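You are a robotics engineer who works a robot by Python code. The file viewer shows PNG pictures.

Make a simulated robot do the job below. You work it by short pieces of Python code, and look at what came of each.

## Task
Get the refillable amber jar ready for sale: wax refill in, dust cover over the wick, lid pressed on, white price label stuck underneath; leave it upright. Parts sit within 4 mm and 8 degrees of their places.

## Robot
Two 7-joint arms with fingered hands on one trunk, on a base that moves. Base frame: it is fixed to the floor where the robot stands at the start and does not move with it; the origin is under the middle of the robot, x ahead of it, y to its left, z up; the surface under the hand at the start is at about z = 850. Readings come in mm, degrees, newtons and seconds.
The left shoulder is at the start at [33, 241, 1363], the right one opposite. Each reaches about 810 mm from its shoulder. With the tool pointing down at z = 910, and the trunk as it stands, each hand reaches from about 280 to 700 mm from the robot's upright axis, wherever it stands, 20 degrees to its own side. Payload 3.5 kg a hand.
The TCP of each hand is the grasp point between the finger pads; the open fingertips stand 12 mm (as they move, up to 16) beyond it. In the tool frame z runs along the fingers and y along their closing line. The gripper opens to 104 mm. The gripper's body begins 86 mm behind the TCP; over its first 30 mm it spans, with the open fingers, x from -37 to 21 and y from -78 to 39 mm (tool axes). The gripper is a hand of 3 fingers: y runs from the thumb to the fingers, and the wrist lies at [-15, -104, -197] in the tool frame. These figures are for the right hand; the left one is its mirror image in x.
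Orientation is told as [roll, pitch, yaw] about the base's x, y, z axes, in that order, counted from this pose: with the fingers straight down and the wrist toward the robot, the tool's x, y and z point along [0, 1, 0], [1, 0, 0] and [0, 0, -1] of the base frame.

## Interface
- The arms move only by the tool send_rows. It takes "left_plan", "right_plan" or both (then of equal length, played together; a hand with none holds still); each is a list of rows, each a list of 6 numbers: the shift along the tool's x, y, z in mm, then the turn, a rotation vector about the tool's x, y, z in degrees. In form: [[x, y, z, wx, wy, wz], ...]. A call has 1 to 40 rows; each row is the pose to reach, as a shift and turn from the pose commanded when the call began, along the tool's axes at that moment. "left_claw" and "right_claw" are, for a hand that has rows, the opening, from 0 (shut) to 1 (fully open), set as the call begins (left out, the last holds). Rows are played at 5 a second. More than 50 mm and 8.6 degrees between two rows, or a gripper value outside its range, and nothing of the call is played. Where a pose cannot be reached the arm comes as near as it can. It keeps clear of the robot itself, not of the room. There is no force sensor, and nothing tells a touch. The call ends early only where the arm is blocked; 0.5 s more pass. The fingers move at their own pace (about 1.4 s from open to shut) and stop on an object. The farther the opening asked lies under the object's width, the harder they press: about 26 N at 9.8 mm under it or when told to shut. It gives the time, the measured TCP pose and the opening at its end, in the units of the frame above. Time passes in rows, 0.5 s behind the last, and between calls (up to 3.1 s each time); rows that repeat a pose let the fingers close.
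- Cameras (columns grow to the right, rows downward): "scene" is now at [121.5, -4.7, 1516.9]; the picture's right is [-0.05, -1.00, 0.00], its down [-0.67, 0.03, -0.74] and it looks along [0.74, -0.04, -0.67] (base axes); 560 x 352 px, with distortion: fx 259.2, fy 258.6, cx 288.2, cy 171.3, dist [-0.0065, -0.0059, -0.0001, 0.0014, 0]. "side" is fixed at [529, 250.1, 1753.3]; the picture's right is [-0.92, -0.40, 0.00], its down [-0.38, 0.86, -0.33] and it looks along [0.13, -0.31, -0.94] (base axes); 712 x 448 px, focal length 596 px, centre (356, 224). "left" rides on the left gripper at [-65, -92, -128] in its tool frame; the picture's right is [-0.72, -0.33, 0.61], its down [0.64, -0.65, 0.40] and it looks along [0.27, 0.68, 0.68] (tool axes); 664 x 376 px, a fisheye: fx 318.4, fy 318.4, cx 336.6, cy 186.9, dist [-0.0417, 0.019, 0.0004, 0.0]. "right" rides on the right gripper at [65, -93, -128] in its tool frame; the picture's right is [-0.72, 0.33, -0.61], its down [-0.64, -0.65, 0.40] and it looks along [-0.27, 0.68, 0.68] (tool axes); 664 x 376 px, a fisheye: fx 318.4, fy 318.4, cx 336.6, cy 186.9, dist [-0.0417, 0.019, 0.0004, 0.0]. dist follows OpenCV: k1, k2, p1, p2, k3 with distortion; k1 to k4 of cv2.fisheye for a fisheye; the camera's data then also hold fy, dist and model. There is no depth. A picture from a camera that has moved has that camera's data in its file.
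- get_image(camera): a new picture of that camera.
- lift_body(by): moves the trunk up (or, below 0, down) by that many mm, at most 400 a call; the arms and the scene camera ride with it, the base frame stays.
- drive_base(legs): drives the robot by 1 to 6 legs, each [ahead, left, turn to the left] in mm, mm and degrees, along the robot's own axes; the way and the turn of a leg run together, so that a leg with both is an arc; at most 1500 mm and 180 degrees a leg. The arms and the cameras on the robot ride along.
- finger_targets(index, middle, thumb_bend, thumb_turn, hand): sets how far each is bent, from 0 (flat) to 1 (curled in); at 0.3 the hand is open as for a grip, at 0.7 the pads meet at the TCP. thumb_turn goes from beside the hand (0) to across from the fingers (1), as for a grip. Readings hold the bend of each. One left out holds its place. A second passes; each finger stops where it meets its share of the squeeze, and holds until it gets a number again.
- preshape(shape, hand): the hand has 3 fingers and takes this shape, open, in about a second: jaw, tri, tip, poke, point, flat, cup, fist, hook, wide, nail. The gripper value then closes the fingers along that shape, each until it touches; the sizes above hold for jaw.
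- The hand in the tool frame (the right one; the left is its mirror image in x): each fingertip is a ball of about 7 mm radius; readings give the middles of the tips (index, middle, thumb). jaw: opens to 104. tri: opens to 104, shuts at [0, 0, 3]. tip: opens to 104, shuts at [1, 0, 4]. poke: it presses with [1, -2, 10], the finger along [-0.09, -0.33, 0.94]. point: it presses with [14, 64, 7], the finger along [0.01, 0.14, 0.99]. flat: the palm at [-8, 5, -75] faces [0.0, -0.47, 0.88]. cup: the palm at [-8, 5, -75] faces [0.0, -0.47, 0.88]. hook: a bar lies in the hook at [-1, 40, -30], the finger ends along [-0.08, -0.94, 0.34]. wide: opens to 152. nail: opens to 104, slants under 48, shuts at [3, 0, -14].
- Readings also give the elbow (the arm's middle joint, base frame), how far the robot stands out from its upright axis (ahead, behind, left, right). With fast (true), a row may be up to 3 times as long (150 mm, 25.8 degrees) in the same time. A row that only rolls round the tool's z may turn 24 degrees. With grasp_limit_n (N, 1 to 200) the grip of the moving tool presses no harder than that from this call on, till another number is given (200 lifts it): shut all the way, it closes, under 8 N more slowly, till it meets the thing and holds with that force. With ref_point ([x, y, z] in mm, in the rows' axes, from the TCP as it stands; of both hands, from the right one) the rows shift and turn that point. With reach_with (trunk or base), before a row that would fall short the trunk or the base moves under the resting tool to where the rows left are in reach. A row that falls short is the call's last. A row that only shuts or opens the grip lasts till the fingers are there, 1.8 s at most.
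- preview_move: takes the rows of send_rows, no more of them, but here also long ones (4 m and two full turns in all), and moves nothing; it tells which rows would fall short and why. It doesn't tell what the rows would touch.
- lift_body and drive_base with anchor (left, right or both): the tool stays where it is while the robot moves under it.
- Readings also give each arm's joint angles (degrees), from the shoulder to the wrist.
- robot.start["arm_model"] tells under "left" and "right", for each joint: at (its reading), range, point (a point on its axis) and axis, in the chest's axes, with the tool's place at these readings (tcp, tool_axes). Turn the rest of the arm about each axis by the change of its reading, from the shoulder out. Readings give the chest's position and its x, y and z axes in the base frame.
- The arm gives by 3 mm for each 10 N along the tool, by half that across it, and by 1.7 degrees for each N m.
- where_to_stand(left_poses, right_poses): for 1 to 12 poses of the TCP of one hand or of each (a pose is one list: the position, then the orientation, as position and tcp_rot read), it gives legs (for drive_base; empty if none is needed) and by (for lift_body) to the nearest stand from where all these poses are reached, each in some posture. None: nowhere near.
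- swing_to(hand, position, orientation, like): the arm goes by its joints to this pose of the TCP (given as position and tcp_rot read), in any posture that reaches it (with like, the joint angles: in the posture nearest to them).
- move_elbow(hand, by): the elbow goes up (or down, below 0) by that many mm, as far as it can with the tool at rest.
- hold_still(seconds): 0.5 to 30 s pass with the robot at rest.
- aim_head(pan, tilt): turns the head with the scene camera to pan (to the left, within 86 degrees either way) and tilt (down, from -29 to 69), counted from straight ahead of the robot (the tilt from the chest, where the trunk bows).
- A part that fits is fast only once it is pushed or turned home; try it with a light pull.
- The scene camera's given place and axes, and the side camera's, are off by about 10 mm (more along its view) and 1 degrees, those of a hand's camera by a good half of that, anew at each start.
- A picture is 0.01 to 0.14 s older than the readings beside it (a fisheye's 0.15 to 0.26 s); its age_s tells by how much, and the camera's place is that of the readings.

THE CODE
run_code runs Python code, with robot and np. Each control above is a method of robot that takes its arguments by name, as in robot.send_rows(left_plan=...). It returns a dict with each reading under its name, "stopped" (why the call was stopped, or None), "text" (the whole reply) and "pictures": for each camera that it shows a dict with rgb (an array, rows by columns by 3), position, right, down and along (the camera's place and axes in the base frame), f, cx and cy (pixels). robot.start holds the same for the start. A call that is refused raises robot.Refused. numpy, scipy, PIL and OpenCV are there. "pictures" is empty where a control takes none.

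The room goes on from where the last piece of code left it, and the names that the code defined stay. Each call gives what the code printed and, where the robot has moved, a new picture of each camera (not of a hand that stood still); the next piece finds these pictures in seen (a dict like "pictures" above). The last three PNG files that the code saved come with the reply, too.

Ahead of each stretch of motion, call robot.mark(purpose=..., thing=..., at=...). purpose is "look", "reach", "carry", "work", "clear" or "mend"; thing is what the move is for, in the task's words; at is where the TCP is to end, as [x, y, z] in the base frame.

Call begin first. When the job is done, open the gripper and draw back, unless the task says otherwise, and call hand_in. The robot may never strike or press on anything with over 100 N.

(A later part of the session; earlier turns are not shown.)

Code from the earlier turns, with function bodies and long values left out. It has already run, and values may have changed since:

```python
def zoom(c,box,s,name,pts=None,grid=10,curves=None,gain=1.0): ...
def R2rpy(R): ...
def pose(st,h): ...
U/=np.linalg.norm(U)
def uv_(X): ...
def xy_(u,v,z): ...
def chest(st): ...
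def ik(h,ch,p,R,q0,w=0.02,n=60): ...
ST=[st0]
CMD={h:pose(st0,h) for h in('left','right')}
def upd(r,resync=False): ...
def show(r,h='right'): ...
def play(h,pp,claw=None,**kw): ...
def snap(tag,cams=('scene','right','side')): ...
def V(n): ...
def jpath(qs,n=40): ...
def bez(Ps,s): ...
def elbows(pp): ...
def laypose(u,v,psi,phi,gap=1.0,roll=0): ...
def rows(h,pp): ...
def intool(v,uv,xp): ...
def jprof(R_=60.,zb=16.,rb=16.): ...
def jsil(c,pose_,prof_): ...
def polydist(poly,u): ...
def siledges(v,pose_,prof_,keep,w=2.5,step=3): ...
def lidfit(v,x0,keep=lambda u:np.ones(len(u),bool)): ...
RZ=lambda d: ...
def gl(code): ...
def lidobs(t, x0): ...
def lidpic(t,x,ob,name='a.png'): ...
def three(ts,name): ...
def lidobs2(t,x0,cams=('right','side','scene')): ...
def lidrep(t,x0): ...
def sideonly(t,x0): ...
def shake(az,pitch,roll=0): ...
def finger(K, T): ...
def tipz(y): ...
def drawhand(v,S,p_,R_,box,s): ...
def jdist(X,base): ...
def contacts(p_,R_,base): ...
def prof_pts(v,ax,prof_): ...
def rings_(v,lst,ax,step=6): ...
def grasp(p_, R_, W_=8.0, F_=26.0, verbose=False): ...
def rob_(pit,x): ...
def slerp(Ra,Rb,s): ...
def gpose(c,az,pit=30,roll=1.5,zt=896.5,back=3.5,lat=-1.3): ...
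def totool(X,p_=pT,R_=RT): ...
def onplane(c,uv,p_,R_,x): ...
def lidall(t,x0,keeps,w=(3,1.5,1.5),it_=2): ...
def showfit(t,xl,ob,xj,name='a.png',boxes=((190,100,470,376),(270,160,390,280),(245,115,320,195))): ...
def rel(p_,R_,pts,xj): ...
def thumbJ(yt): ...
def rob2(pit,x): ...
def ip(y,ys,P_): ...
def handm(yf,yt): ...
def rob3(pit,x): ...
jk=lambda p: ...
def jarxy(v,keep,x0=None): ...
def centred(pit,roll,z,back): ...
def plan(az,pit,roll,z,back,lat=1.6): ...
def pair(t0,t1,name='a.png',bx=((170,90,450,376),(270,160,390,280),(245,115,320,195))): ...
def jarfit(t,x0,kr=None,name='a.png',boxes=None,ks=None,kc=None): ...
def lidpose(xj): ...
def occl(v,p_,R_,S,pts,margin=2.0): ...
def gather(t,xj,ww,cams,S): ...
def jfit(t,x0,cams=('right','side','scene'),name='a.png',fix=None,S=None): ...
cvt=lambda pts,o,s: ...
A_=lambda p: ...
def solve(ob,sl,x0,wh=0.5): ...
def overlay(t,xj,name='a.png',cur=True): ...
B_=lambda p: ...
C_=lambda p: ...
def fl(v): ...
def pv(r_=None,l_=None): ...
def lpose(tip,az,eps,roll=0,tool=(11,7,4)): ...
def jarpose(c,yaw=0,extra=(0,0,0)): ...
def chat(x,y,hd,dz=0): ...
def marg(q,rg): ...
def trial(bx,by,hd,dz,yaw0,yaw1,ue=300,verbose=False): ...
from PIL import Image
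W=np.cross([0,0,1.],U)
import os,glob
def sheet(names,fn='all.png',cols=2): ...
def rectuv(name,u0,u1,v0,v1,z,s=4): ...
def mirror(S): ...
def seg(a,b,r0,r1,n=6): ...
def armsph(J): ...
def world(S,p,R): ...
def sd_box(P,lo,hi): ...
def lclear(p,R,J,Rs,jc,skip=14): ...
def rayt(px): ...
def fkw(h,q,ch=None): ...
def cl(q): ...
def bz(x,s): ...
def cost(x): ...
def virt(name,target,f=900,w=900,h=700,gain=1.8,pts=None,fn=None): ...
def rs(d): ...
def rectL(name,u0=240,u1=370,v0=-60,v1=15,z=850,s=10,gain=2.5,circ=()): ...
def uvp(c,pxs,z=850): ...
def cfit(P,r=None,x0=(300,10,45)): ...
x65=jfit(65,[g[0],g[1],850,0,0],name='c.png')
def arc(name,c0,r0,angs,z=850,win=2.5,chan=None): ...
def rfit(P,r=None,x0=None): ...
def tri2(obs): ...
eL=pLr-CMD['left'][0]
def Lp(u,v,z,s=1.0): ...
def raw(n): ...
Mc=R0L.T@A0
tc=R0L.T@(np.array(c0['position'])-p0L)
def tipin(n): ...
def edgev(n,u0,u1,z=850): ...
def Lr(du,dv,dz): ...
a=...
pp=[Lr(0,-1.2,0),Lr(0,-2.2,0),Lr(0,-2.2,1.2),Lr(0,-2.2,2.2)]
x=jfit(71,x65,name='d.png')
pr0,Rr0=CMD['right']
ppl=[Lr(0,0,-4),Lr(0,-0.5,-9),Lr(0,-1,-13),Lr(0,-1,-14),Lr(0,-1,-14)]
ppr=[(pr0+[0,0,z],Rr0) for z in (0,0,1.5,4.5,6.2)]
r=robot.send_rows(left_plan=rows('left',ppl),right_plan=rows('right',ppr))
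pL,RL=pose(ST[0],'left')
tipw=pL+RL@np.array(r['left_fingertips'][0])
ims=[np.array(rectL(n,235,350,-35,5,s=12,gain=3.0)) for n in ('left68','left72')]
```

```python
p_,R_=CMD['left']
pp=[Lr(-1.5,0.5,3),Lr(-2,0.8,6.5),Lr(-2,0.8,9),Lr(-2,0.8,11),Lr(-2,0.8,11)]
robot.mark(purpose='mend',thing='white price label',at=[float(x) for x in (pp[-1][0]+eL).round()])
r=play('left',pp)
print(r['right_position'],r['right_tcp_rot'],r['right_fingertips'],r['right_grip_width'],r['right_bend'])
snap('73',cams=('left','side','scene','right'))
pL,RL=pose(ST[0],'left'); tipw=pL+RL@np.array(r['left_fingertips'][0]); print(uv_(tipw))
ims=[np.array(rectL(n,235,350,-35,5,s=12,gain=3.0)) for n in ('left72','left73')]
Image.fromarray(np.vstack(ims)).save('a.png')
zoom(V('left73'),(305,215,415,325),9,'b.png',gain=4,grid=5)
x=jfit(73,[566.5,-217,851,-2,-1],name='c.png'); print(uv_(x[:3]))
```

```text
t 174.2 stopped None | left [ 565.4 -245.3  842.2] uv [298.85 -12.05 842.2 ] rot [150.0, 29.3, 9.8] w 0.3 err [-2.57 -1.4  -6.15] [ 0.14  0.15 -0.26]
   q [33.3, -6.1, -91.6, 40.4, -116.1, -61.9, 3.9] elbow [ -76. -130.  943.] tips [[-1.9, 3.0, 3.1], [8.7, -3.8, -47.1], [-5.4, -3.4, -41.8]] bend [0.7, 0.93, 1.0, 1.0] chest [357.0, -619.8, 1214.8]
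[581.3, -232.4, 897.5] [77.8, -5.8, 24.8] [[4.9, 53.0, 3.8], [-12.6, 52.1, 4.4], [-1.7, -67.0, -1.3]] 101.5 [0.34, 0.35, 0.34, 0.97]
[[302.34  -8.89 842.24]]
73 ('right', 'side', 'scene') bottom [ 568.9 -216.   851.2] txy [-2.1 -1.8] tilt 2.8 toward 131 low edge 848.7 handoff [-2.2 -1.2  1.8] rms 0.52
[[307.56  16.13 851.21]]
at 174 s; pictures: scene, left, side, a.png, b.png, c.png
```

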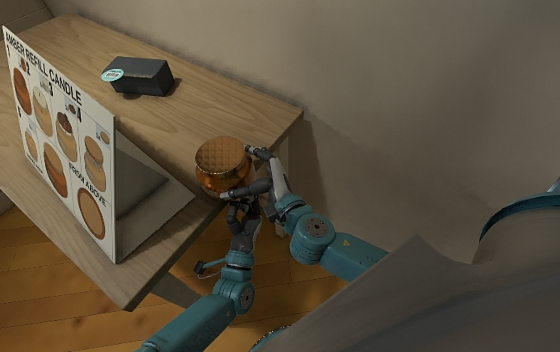

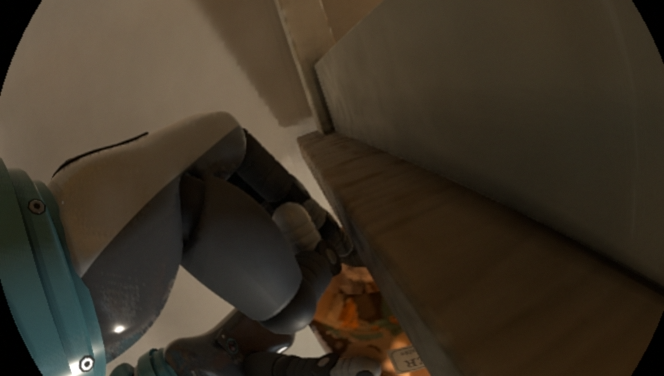

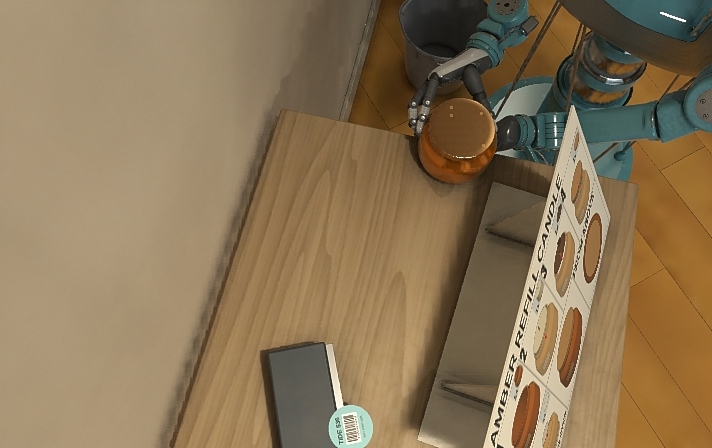

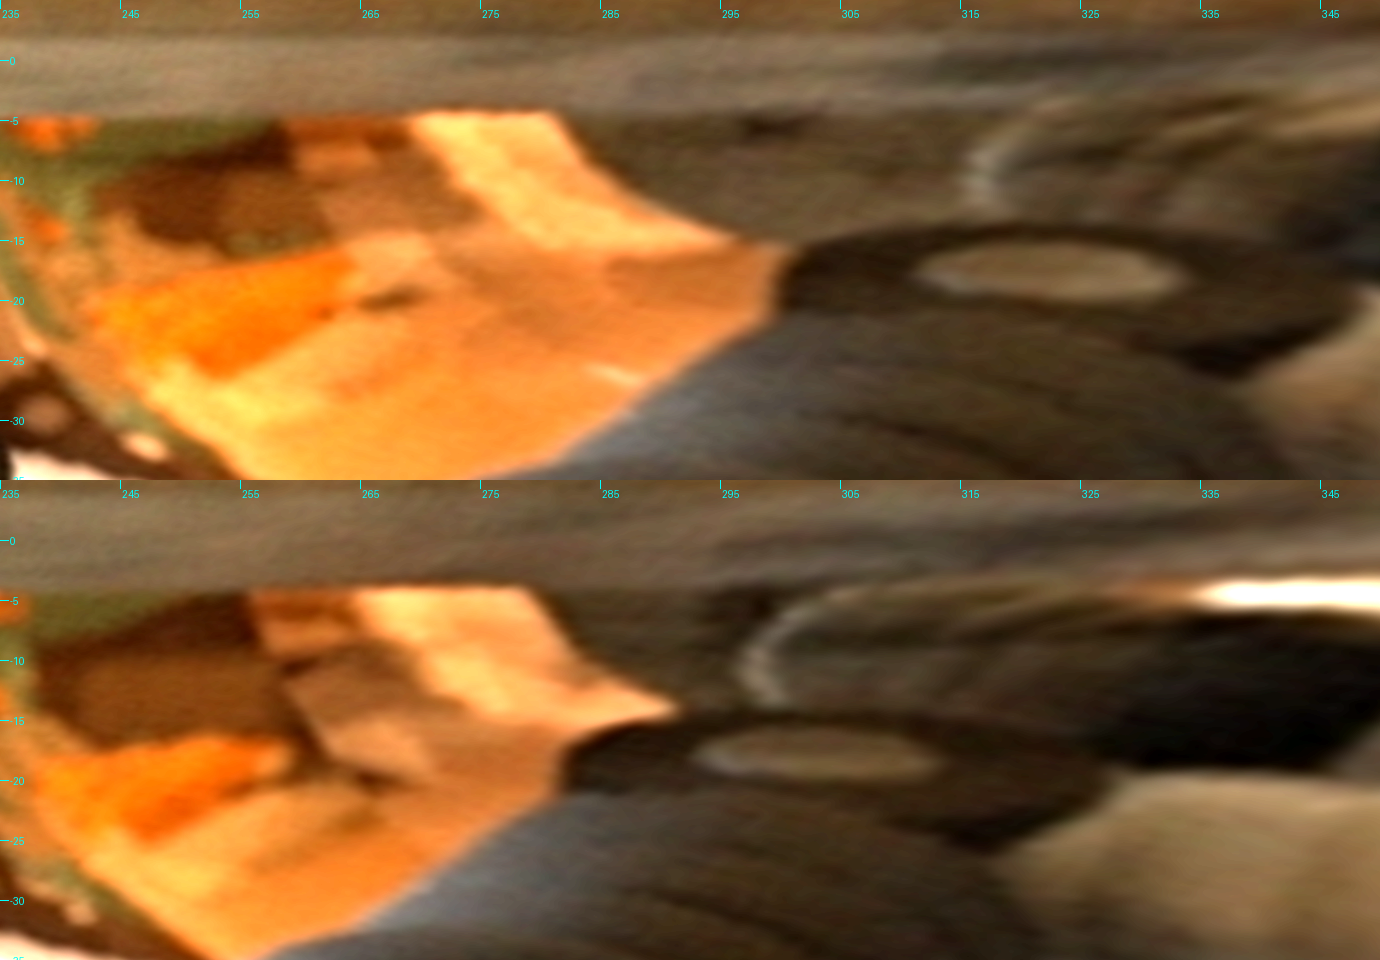

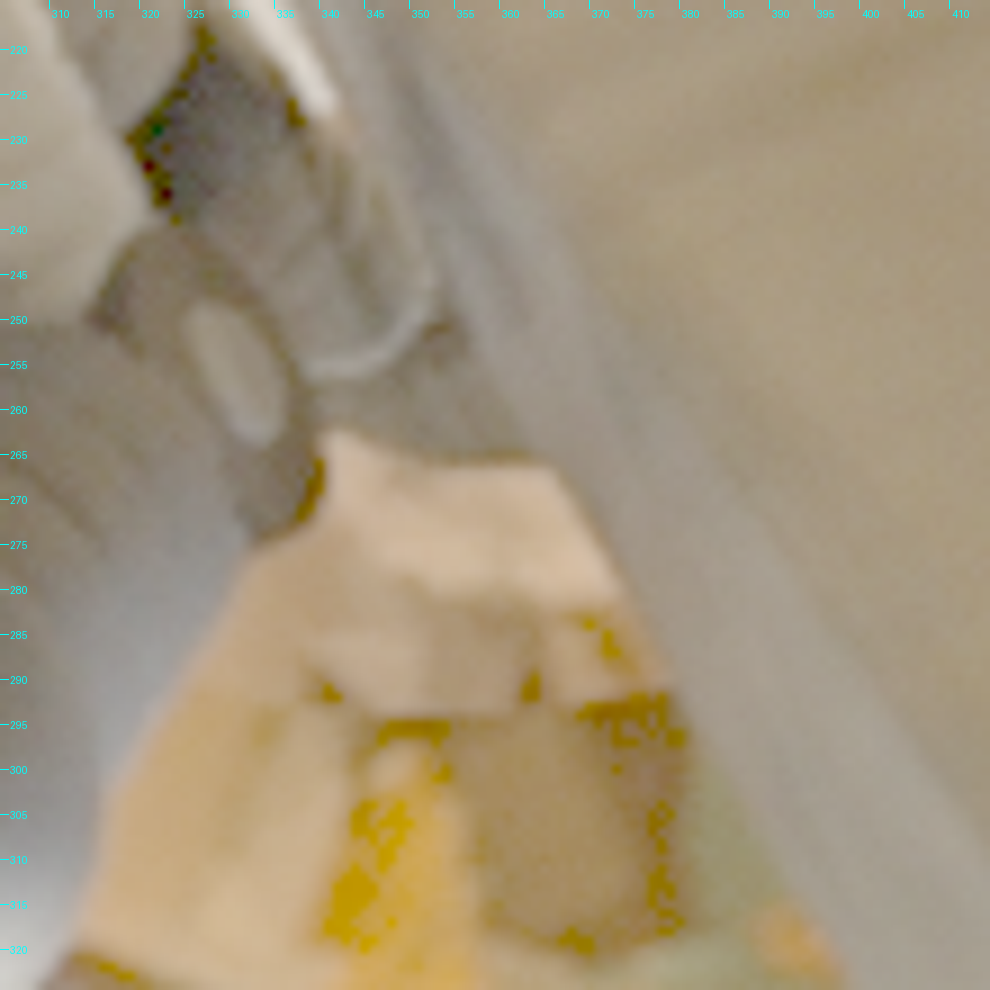

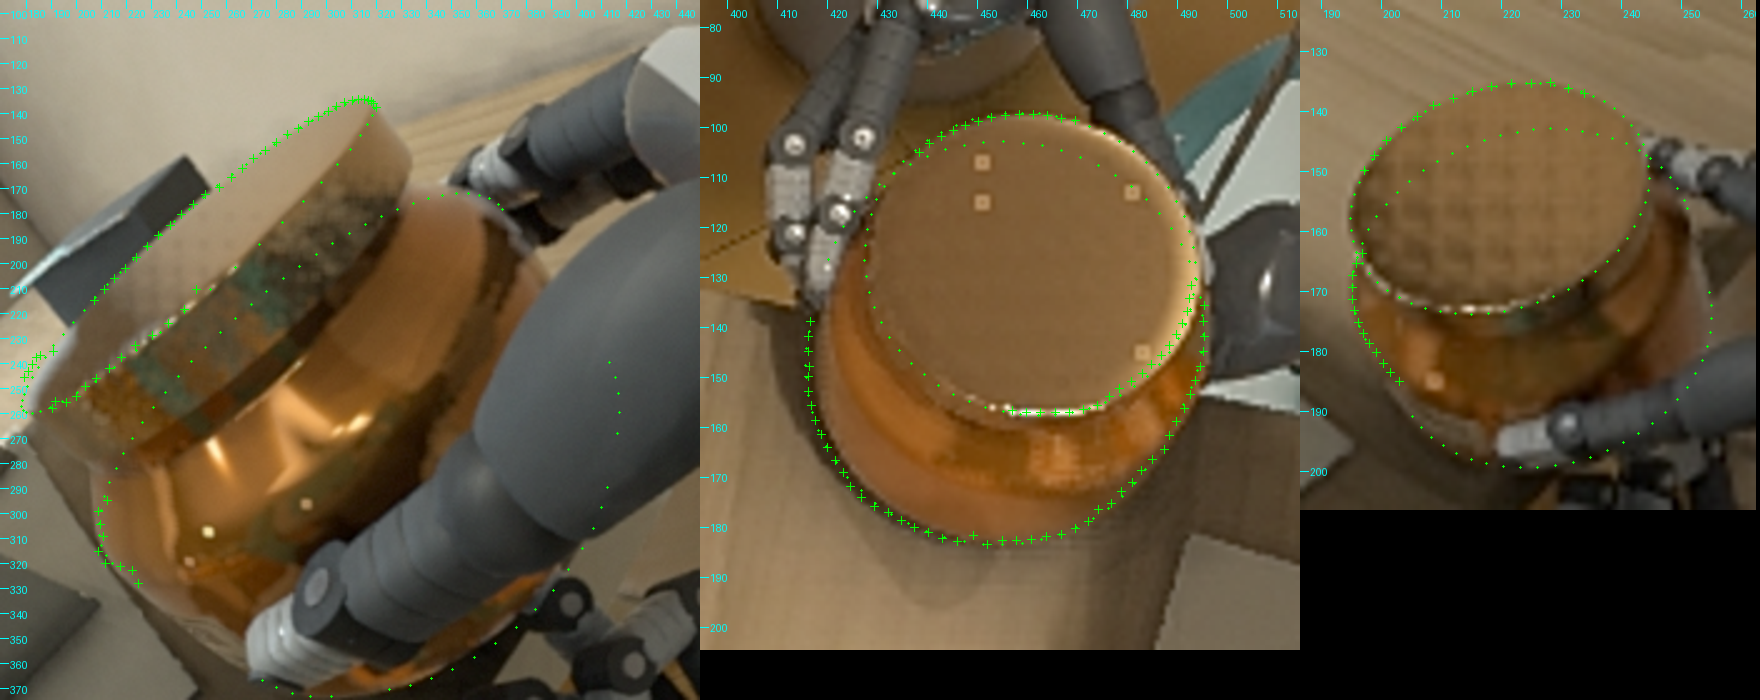

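```python
pr1=pr0+U*1.0-W*1.0
ppr=[(pr1+[0,0,z],Rr0) for z in (4,1.8,0.6)]
robot.mark(purpose='carry',thing='amber jar onto the white price label',at=[float(x) for x in ppr[-1][0].round()])
r=play('right',ppr); show(r,'left')
snap('74',cams=('left','side','scene','right'))
ims=[np.array(rectL(n,235,350,-35,5,s=12,gain=3.0)) for n in ('left70','left73','left74')]
Image.fromarray(np.vstack(ims)).save('a.png')
x=jfit(74,x65,name='c.png'); print(uv_(x[:3]))
for n in ('left68','left70','left71','left72','left73','left74'):
    c=raw(n); A=np.stack([c['right'],c['down'],c['along']],1); Rt=A@Mc.T; pt=np.array(c['position'])-Rt@tc
    print(n,uv_(pt).round(1),R2rpy(Rt).round(2))
```

```text
t 175.3 stopped None | right [ 585.1 -236.1  892.9] uv [319.88  -6.54 892.9 ] rot [78.1, -5.5, 24.9] w 102.0 err [ 3.26 -0.44  1.37] [0.09 0.26 0.27]
   q [-8.9, 15.4, -27.0, 114.5, -67.0, -31.6, 151.9] elbow [ 292. -501.  921.] tips [[5.3, 54.0, 3.2], [-12.6, 52.1, 4.4], [1.0, -68.0, -0.8]] bend [0.34, 0.35, 0.35, 0.96] chest [357.3, -619.6, 1214.9]
t 175.3 stopped None | left [ 567.3 -246.3  842.2] uv [300.54 -13.37 842.2 ] rot [150.0, 29.3, 9.8] w 0.3 err [-0.67 -2.4  -6.15] [ 0.14  0.15 -0.26]
   q [33.4, -6.3, -91.7, 40.1, -116.1, -61.9, 4.0] elbow [ -75. -132.  946.] tips [[-2.1, 0.7, 3.8], [8.7, -3.8, -47.1], [-5.4, -3.4, -41.8]] bend [0.7, 0.93, 1.0, 1.0] chest [357.3, -619.6, 1214.9]
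74 ('right', 'side', 'scene') bottom [ 569.8 -215.8  848.8] txy [ 0.4 -0.1] tilt 0.4 toward -104 low edge 848.4 handoff [-2.3  0.2  3.3] rms 0.41
[[308.43  16.19 848.75]]
left68 [[305.5 -13.9 834.4]] [149.98  29.08   9.65]
left70 [[300.9 -10.8 840.8]] [149.68  29.59   9.64]
left71 [[300.3 -11.2 842. ]] [149.68  29.75   9.61]
left72 [[304.8 -11.5 833.7]] [149.98  29.08   9.81]
left73 [[298.  -11.5 840.5]] [149.82  29.38   9.72]
left74 [[300.1 -13.3 840.3]] [149.79  29.41   9.74]
at 175 s; pictures: scene, right, side, a.png, c.png
```

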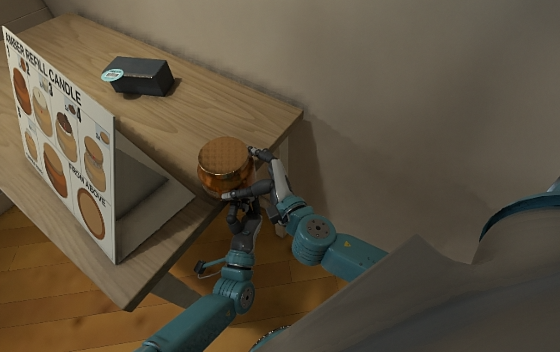

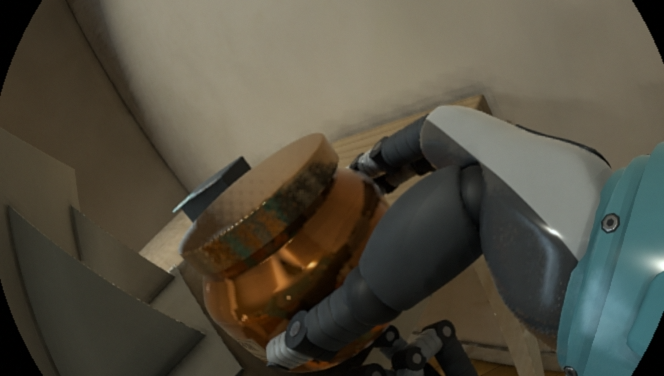

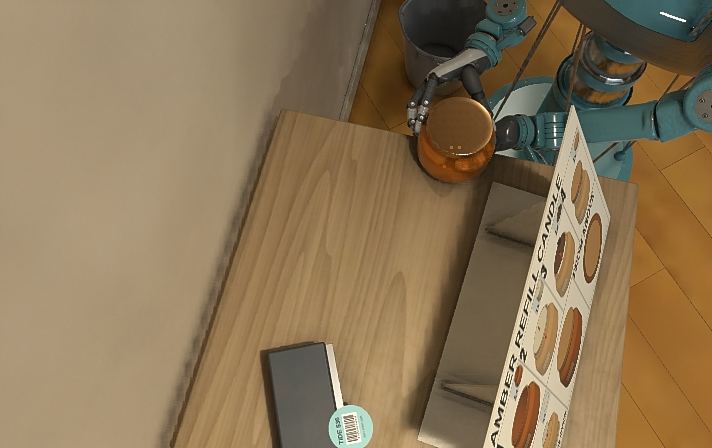

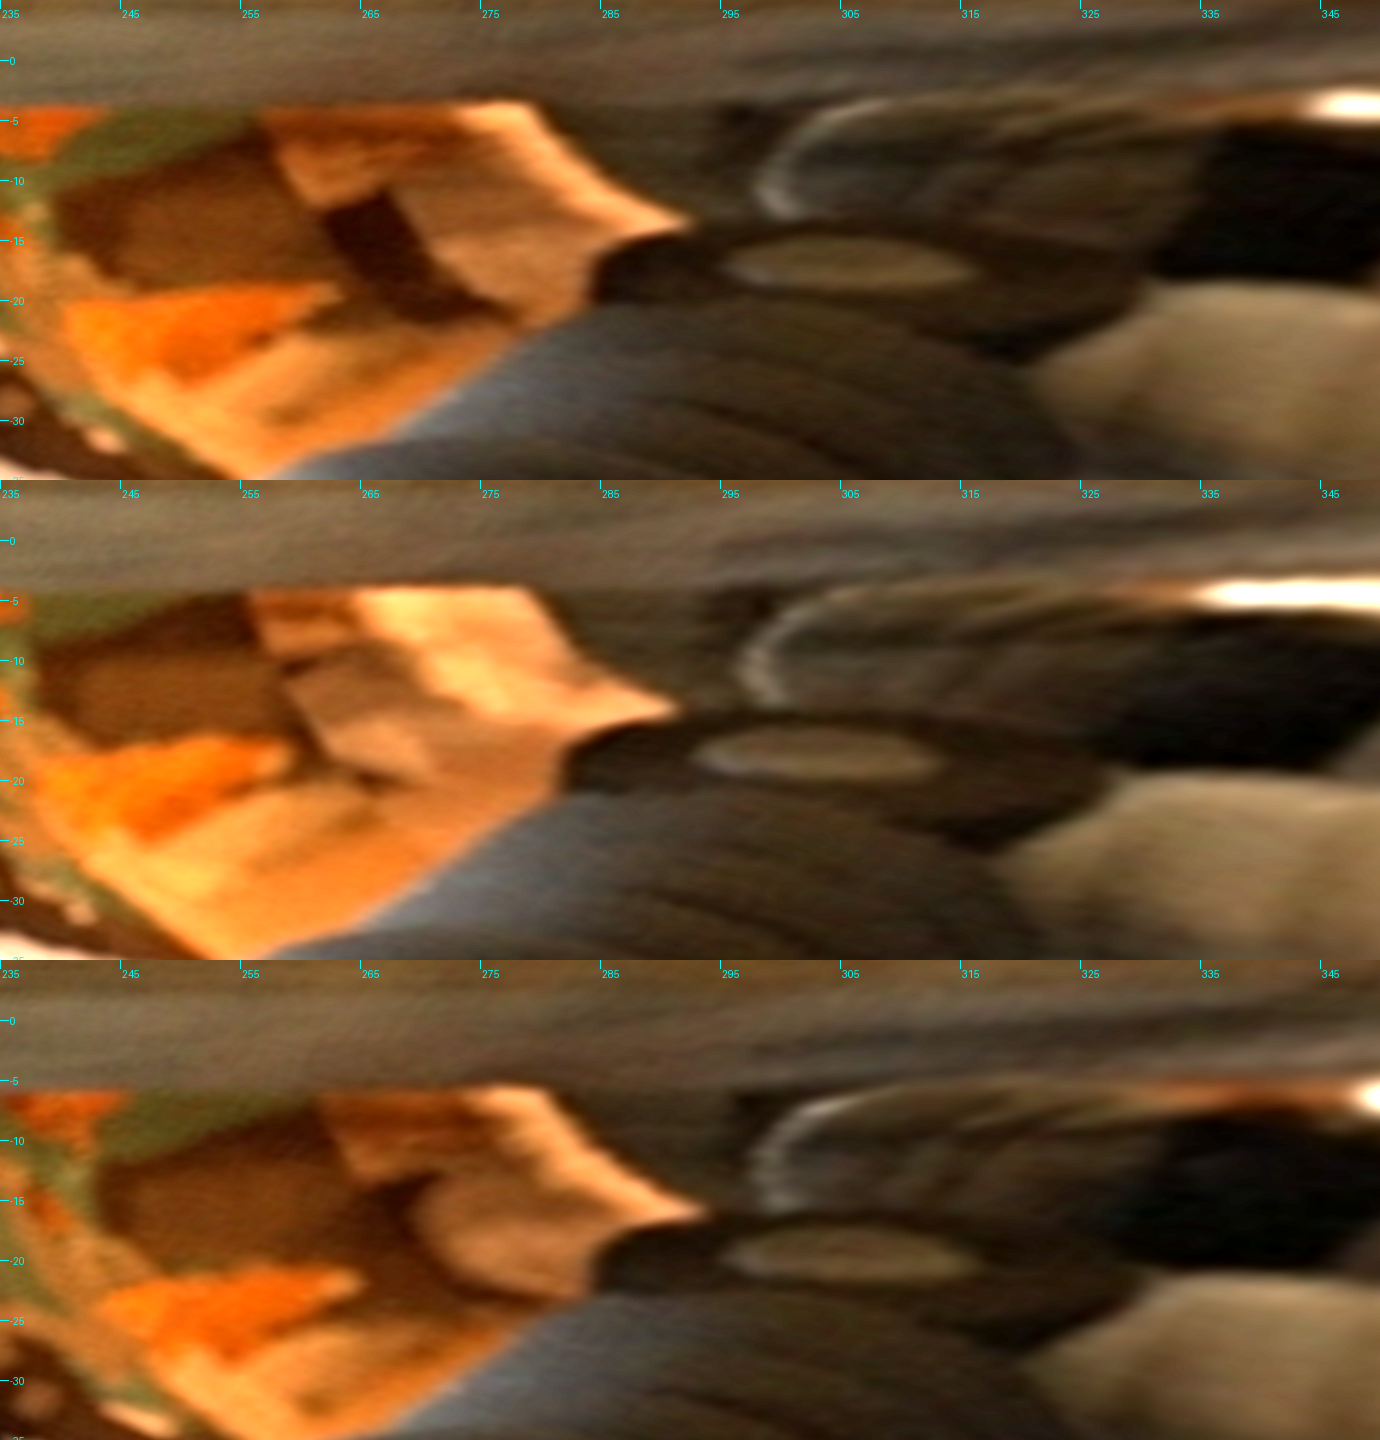

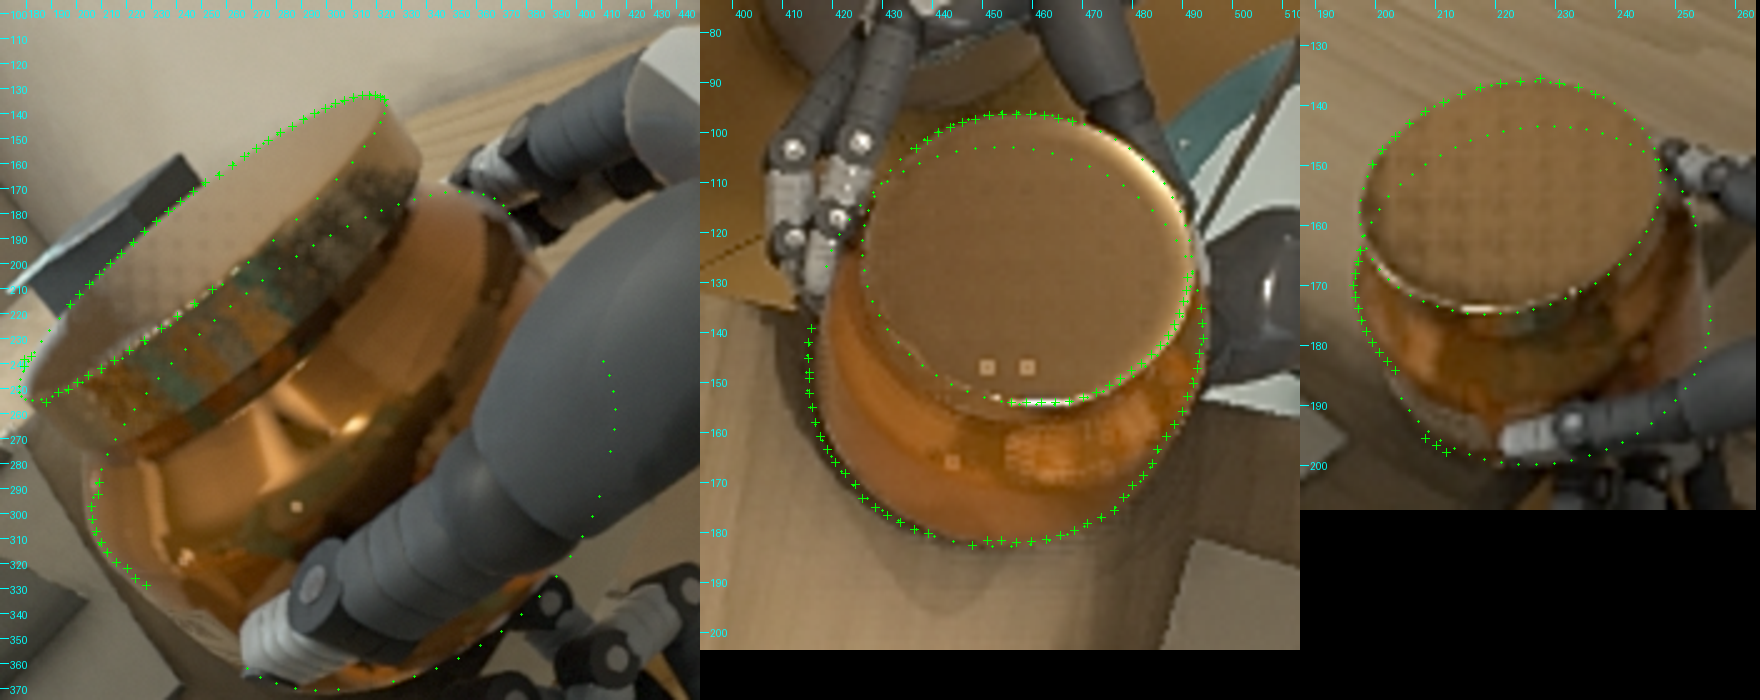

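```python
p_,R_=CMD['left']
pp=[Lr(0.7,-0.2,1.5),Lr(1.4,-0.3,3),Lr(2,-0.3,4.2),Lr(2,-0.3,4.2)]
robot.mark(purpose='work',thing='white price label',at=[float(x) for x in (pp[-1][0]+eL).round()])
r=play('left',pp); show(r,'right')
snap('75',cams=('left','side','scene','right'))
ims=[np.array(rectL(n,235,350,-35,5,s=12,gain=3.0)) for n in ('left74','left75')]
Image.fromarray(np.vstack(ims)).save('a.png')
a=[np.array(Image.fromarray(V(n)['rgb']).crop((305,215,395,305)).resize((810,810),Image.BICUBIC)).astype(float)*3 for n in ('left74','left75')]
Image.fromarray(np.clip(np.hstack(a),0,255).astype(np.uint8)).save('b.png')
```

```text
t 176.7 stopped None | left [ 568.9 -244.6  844.9] uv [302.41 -11.99 844.9 ] rot [149.7, 29.7, 9.7] w 0.3 err [-1.09 -0.76 -7.65] [-0.19  0.5  -0.21]
   q [33.4, -5.8, -91.4, 41.5, -115.7, -61.1, 3.0] elbow [ -77. -131.  944.] tips [[-1.6, 0.0, 3.2], [8.7, -3.8, -47.1], [-5.4, -3.4, -41.8]] bend [0.71, 0.93, 1.0, 1.0] chest [357.4, -618.7, 1213.4]
t 176.7 stopped None | right [ 584.3 -234.9  894. ] uv [319.31  -5.22 894.  ] rot [78.1, -5.4, 24.6] w 105.5 err [2.46 0.76 2.47] [ 0.05  0.35 -0.03]
   q [-8.8, 15.2, -27.0, 114.5, -66.9, -31.8, 151.8] elbow [ 292. -500.  923.] tips [[6.3, 54.2, 4.0], [-12.6, 52.1, 4.4], [-0.5, -66.9, -2.0]] bend [0.34, 0.35, 0.15, 0.96] chest [357.4, -618.7, 1213.4]
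at 177 s; pictures: scene, right, side, a.png, b.png
```

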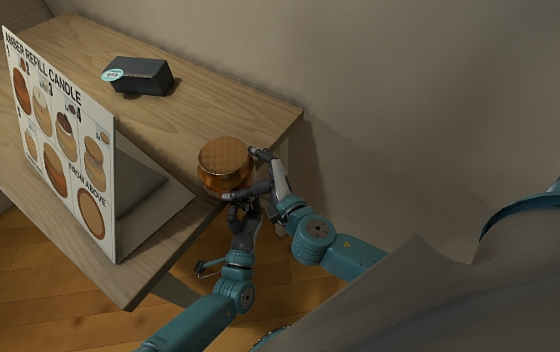

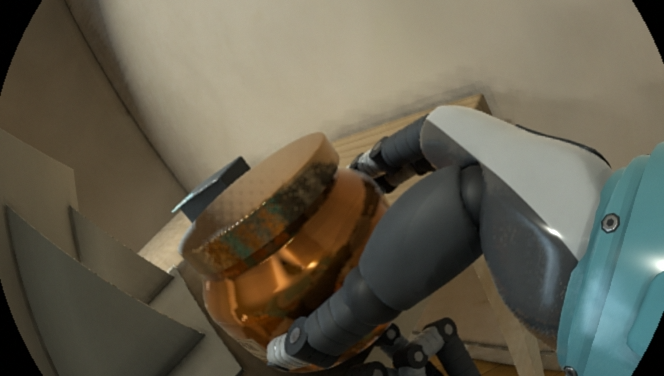

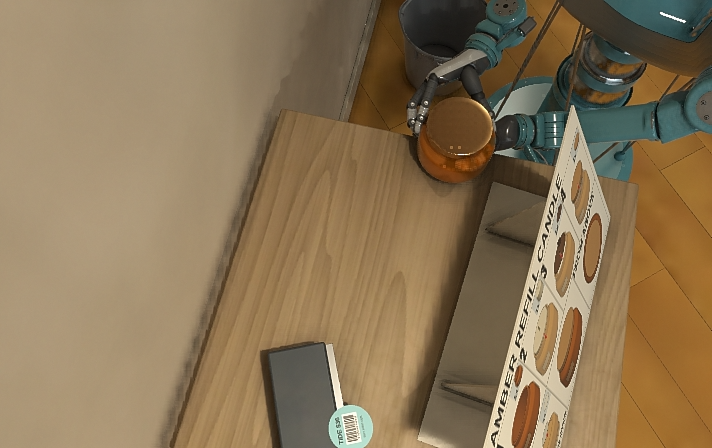

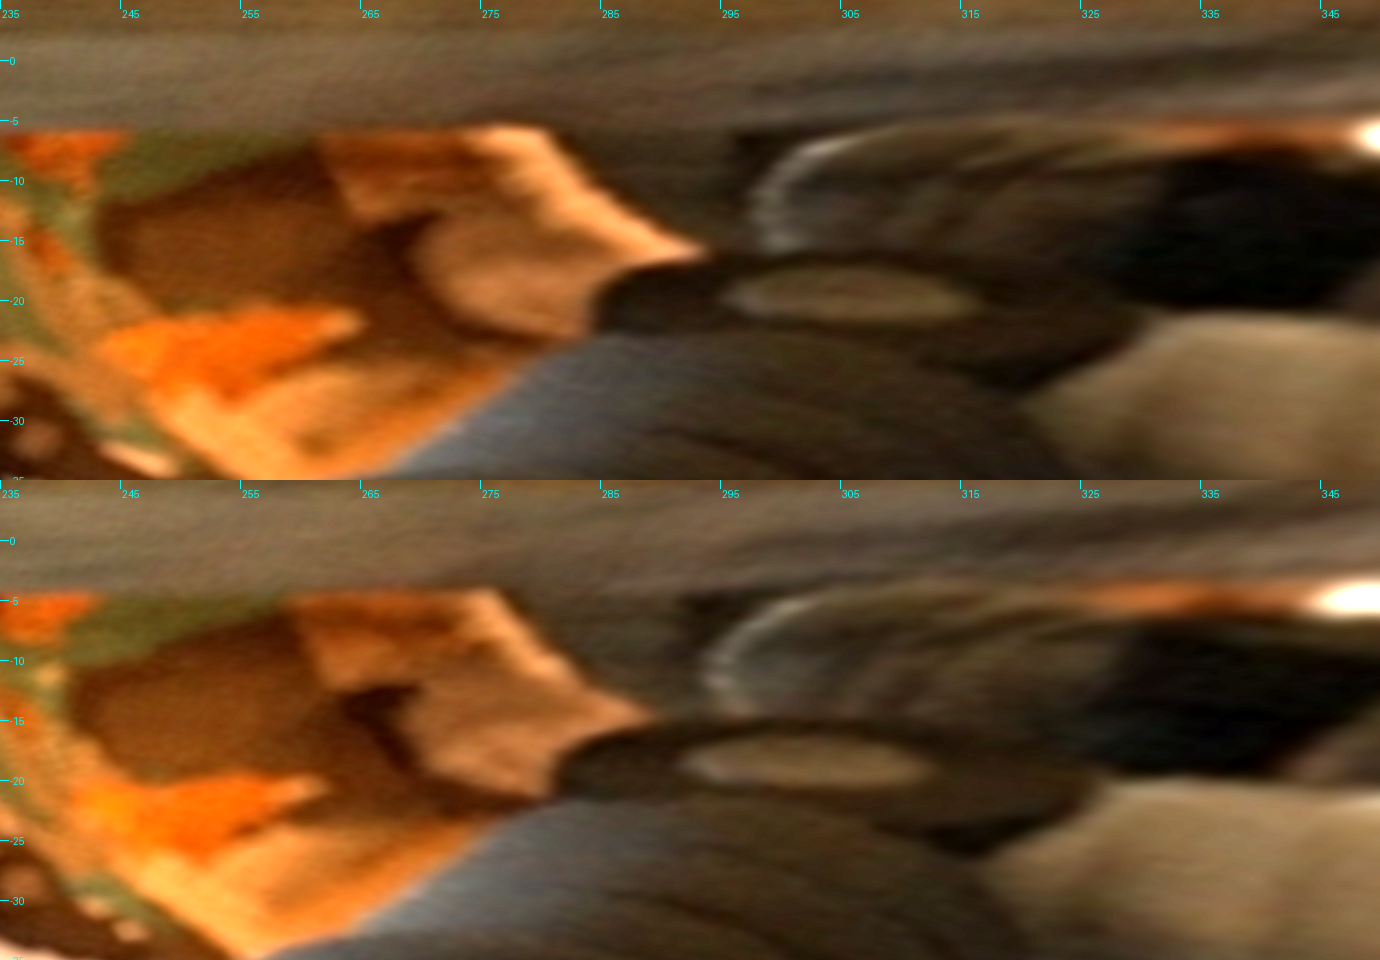

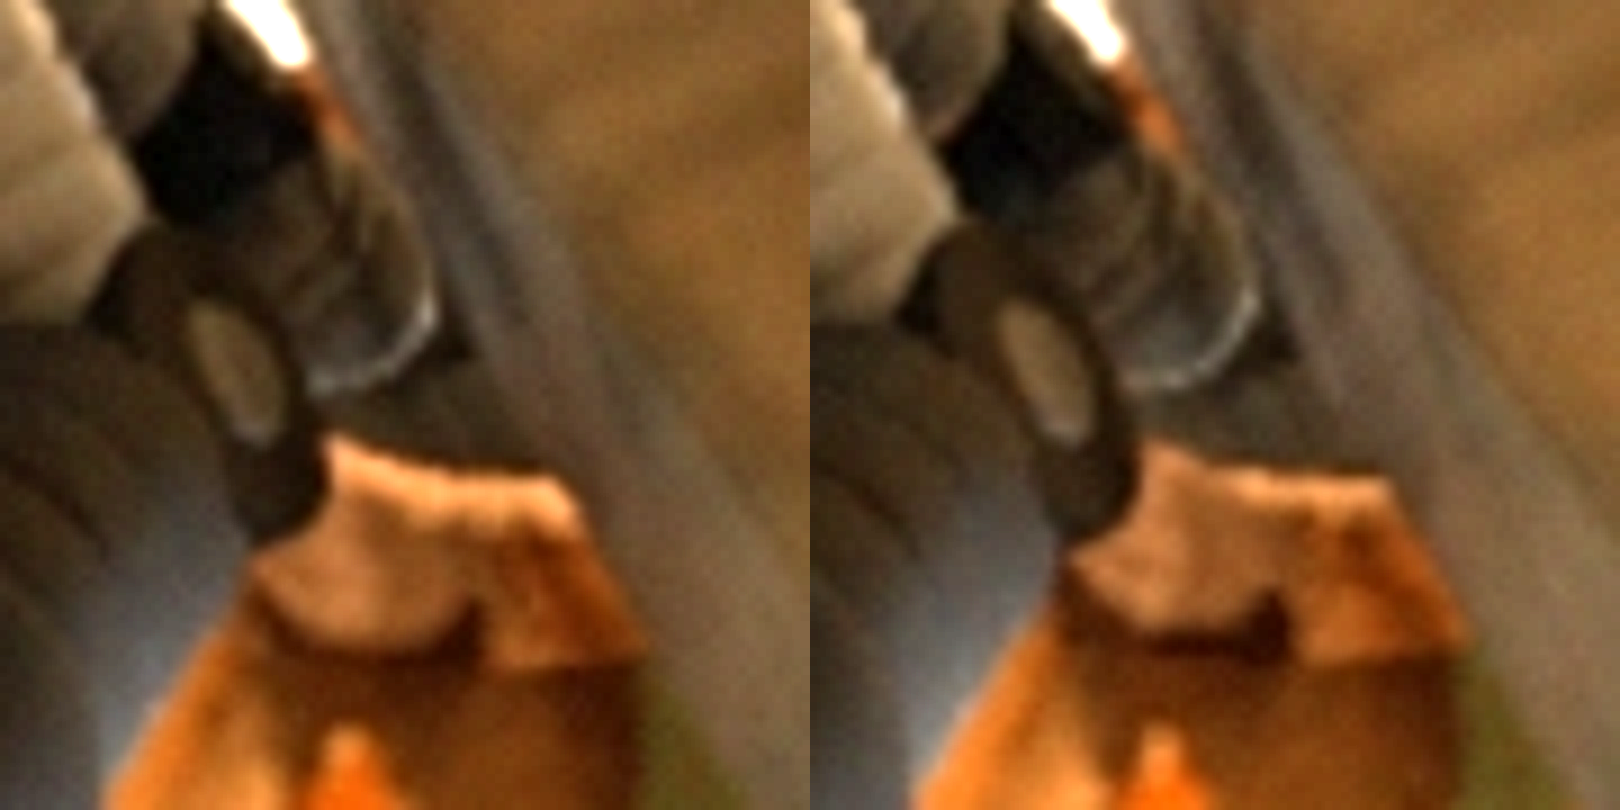

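```python
p_,R_=CMD['left']
pp=[Lr(0.5,-0.3,1.5),Lr(1,-0.6,3),Lr(1.3,-0.8,4.2),Lr(1.3,-0.8,4.2)]
robot.mark(purpose='work',thing='white price label',at=[float(x) for x in xy_(302,-12,846).round()])
r=play('left',pp); show(r,'right')
snap('76',cams=('left','side','scene','right'))
ims=[np.array(rectL(n,235,350,-35,5,s=12,gain=3.0)) for n in ('left75','left76')]
Image.fromarray(np.vstack(ims)).save('a.png')
a=[np.array(Image.fromarray(V(n)['rgb']).crop((305,215,395,305)).resize((810,810),Image.BICUBIC)).astype(float)*3 for n in ('left75','left76')]
Image.fromarray(np.clip(np.hstack(a),0,255).astype(np.uint8)).save('b.png')
for t in (75,76):
    x=jfit(t,x65,name='d.png'); print(uv_(x[:3]))
os.remove('d.png')
```

```text
t 177.6 stopped None | left [ 568.8 -244.8  845. ] uv [302.28 -12.17 845.  ] rot [149.5, 30.0, 9.6] w 0.3 err [ -2.62  -0.41 -11.75] [-0.41  0.76 -0.21]
   q [33.3, -5.3, -91.2, 42.8, -115.4, -60.3, 2.2] elbow [ -82. -127.  944.] tips [[-1.7, 1.1, 3.3], [8.7, -3.8, -47.1], [-5.4, -3.4, -41.8]] bend [0.71, 0.93, 1.0, 1.0] chest [357.3, -618.3, 1213.3]
t 177.6 stopped None | right [ 584.3 -234.7  894. ] uv [319.34  -5.02 894.  ] rot [78.0, -5.4, 24.7] w 105.1 err [2.46 0.96 2.47] [-0.04  0.31  0.06]
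   q [-8.8, 15.3, -27.0, 114.6, -66.8, -31.8, 151.7] elbow [ 292. -500.  923.] tips [[6.9, 52.6, 4.2], [-12.6, 52.1, 4.4], [0.0, -67.7, -1.4]] bend [0.34, 0.35, 0.14, 0.97] chest [357.3, -618.3, 1213.3]
75 ('right', 'side', 'scene') bottom [ 569.7 -215.8  848.8] txy [0.1 0.1] tilt 0.2 toward -40 low edge 848.6 handoff [-0.8 -0.3  2. ] rms 0.44
[[308.38  16.17 848.78]]
76 ('right', 'side', 'scene') bottom [ 569.7 -215.6  848.8] txy [0.2 0. ] tilt 0.2 toward -75 low edge 848.6 handoff [-0.7  0.2  2. ] rms 0.45
[[308.46  16.44 848.78]]
at 178 s; pictures: scene, side, a.png, b.png
```

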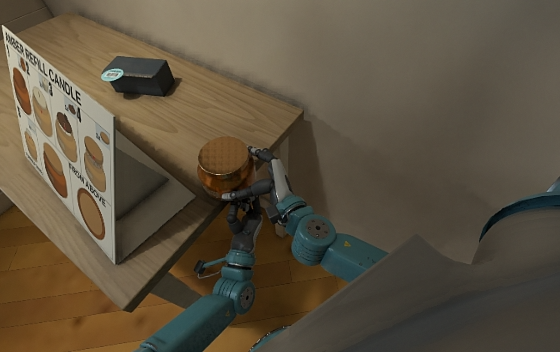

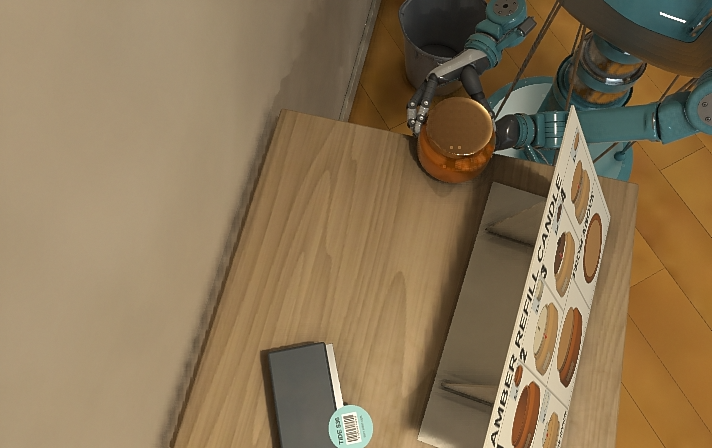

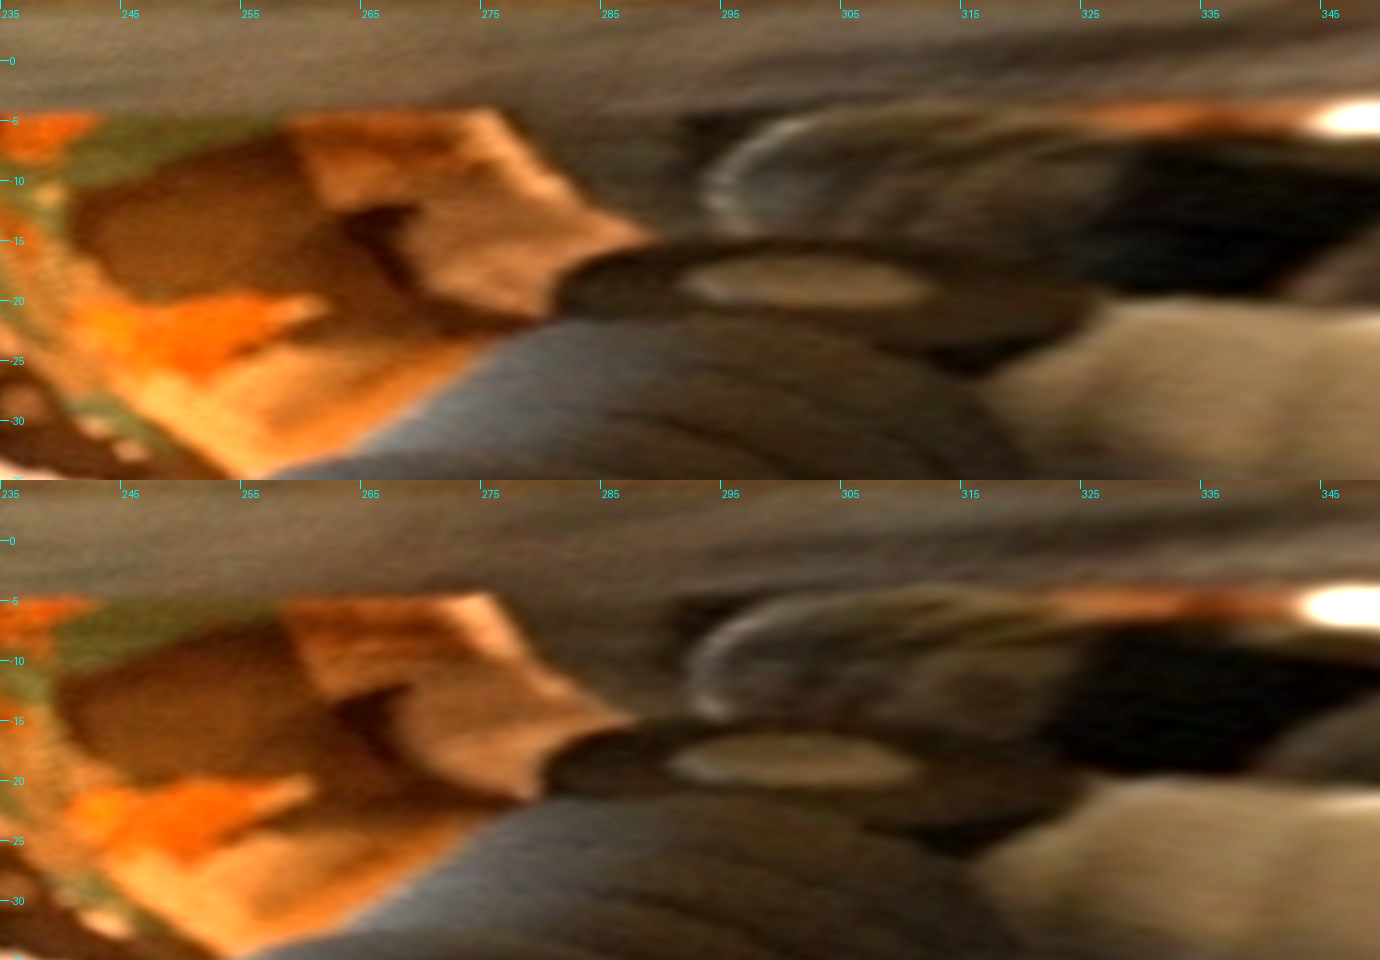

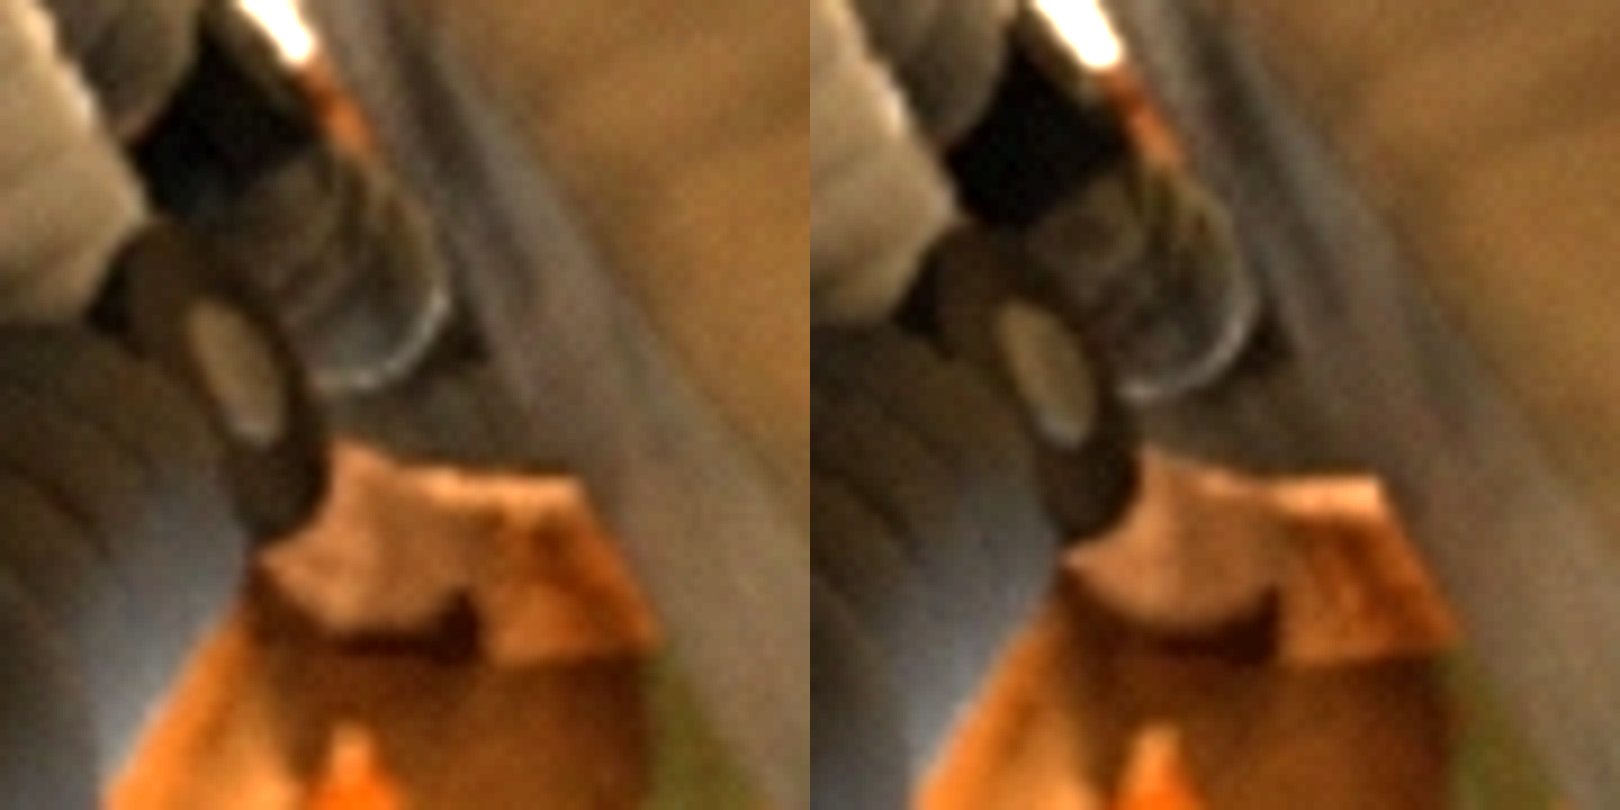

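```python
print(r['text'])
p_,R_=CMD['left']
print(robot.preview_move(left_plan=rows('left',[Lr(0,0,0.1),Lr(0,0,3),Lr(0,0,10),Lr(0,0,20)]))['text'])
q=np.array(r['left_joint angles']); ch=chest(ST[0])
pf,Rf,J=fkw('left',q,ch); print('fk',uv_(pf),'cmd',uv_(p_)); print(uv_(J).round())
o=ik('left',ch,p_,R_,q); print(o[0].round(2),(q-o[0]).round(2))
c=V('left62'); print('apron',uvp(c,[(400,193),(500,200),(600,207)],820))
zoom(V('scene76'),(150,170,330,330),7,'a.png',gain=2.2)
zoom(V('side76'),(440,40,660,200),6,'b.png',gain=1.5)
```

```text
time_s: 177.6
left_position: [568.8, -244.8, 845.0]
left_tcp_rot: [149.5, 30.0, 9.6]
left_grip_width: 0.3
left_shape: poke
left_bend: [0.71, 0.93, 1.0, 1.0]
left_fingertips: [[-1.7, 1.1, 3.3], [8.7, -3.8, -47.1], [-5.4, -3.4, -41.8]]
left_joint angles: [33.3, -5.3, -91.2, 42.8, -115.4, -60.3, 2.2]
left_elbow: [211.8, -427.2, 944.0]
right_position: [584.3, -234.7, 894.0]
right_tcp_rot: [78.0, -5.4, 24.7]
right_grip_width: 105.1
right_shape: wide
right_bend: [0.34, 0.35, 0.14, 0.97]
right_fingertips: [[6.9, 52.6, 4.2], [-12.6, 52.1, 4.4], [0.0, -67.7, -1.4]]
right_joint angles: [-8.8, 15.3, -27.0, 114.6, -66.8, -31.8, 151.7]
right_elbow: [646.6, -726.9, 923.4]
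left joints allow a turn about the tool's z of: [20.0, -20.0]
trunk travel left (down, up): [-308.0, 446.0]
robot x, y, heading: [347.8, -662.5, 76.2]
stands out: [519.0, 240.0, 298.0, 374.0]
chest position: [357.3, -618.3, 1213.3]
chest axes: [[0.236, 0.9639, -0.1233], [-0.9713, 0.2378, 0.0002], [0.0295, 0.1197, 0.9924]]
head pan, tilt: [-33.1, 52.9]
every row is in reach
left fingertips at the last pose, as now bent (base frame): [[573.0, -242.0, 877.0], [556.0, -280.0, 847.0], [553.0, -264.0, 844.0]]
fk [[301.52 -13.92 844.09]] cmd [[304.93 -12.23 856.75]]
[[-123. -253. 1211.]
 [-184. -225. 1211.]
 [-160. -192. 1130.]
 [ -79. -129.  944.]
 [ -22. -116.  871.]
 [ 128. -125.  756.]
 [ 176. -103.  772.]]
[  33.81   -4.55  -90.36   45.82 -114.87  -59.45    0.43] [-0.51 -0.75 -0.84 -3.02 -0.53 -0.85  1.77]
apron [[364.08  52.32]
 [249.01  50.41]
 [186.72  49.26]]
at 178 s; pictures: scene, side, a.png, b.png
```

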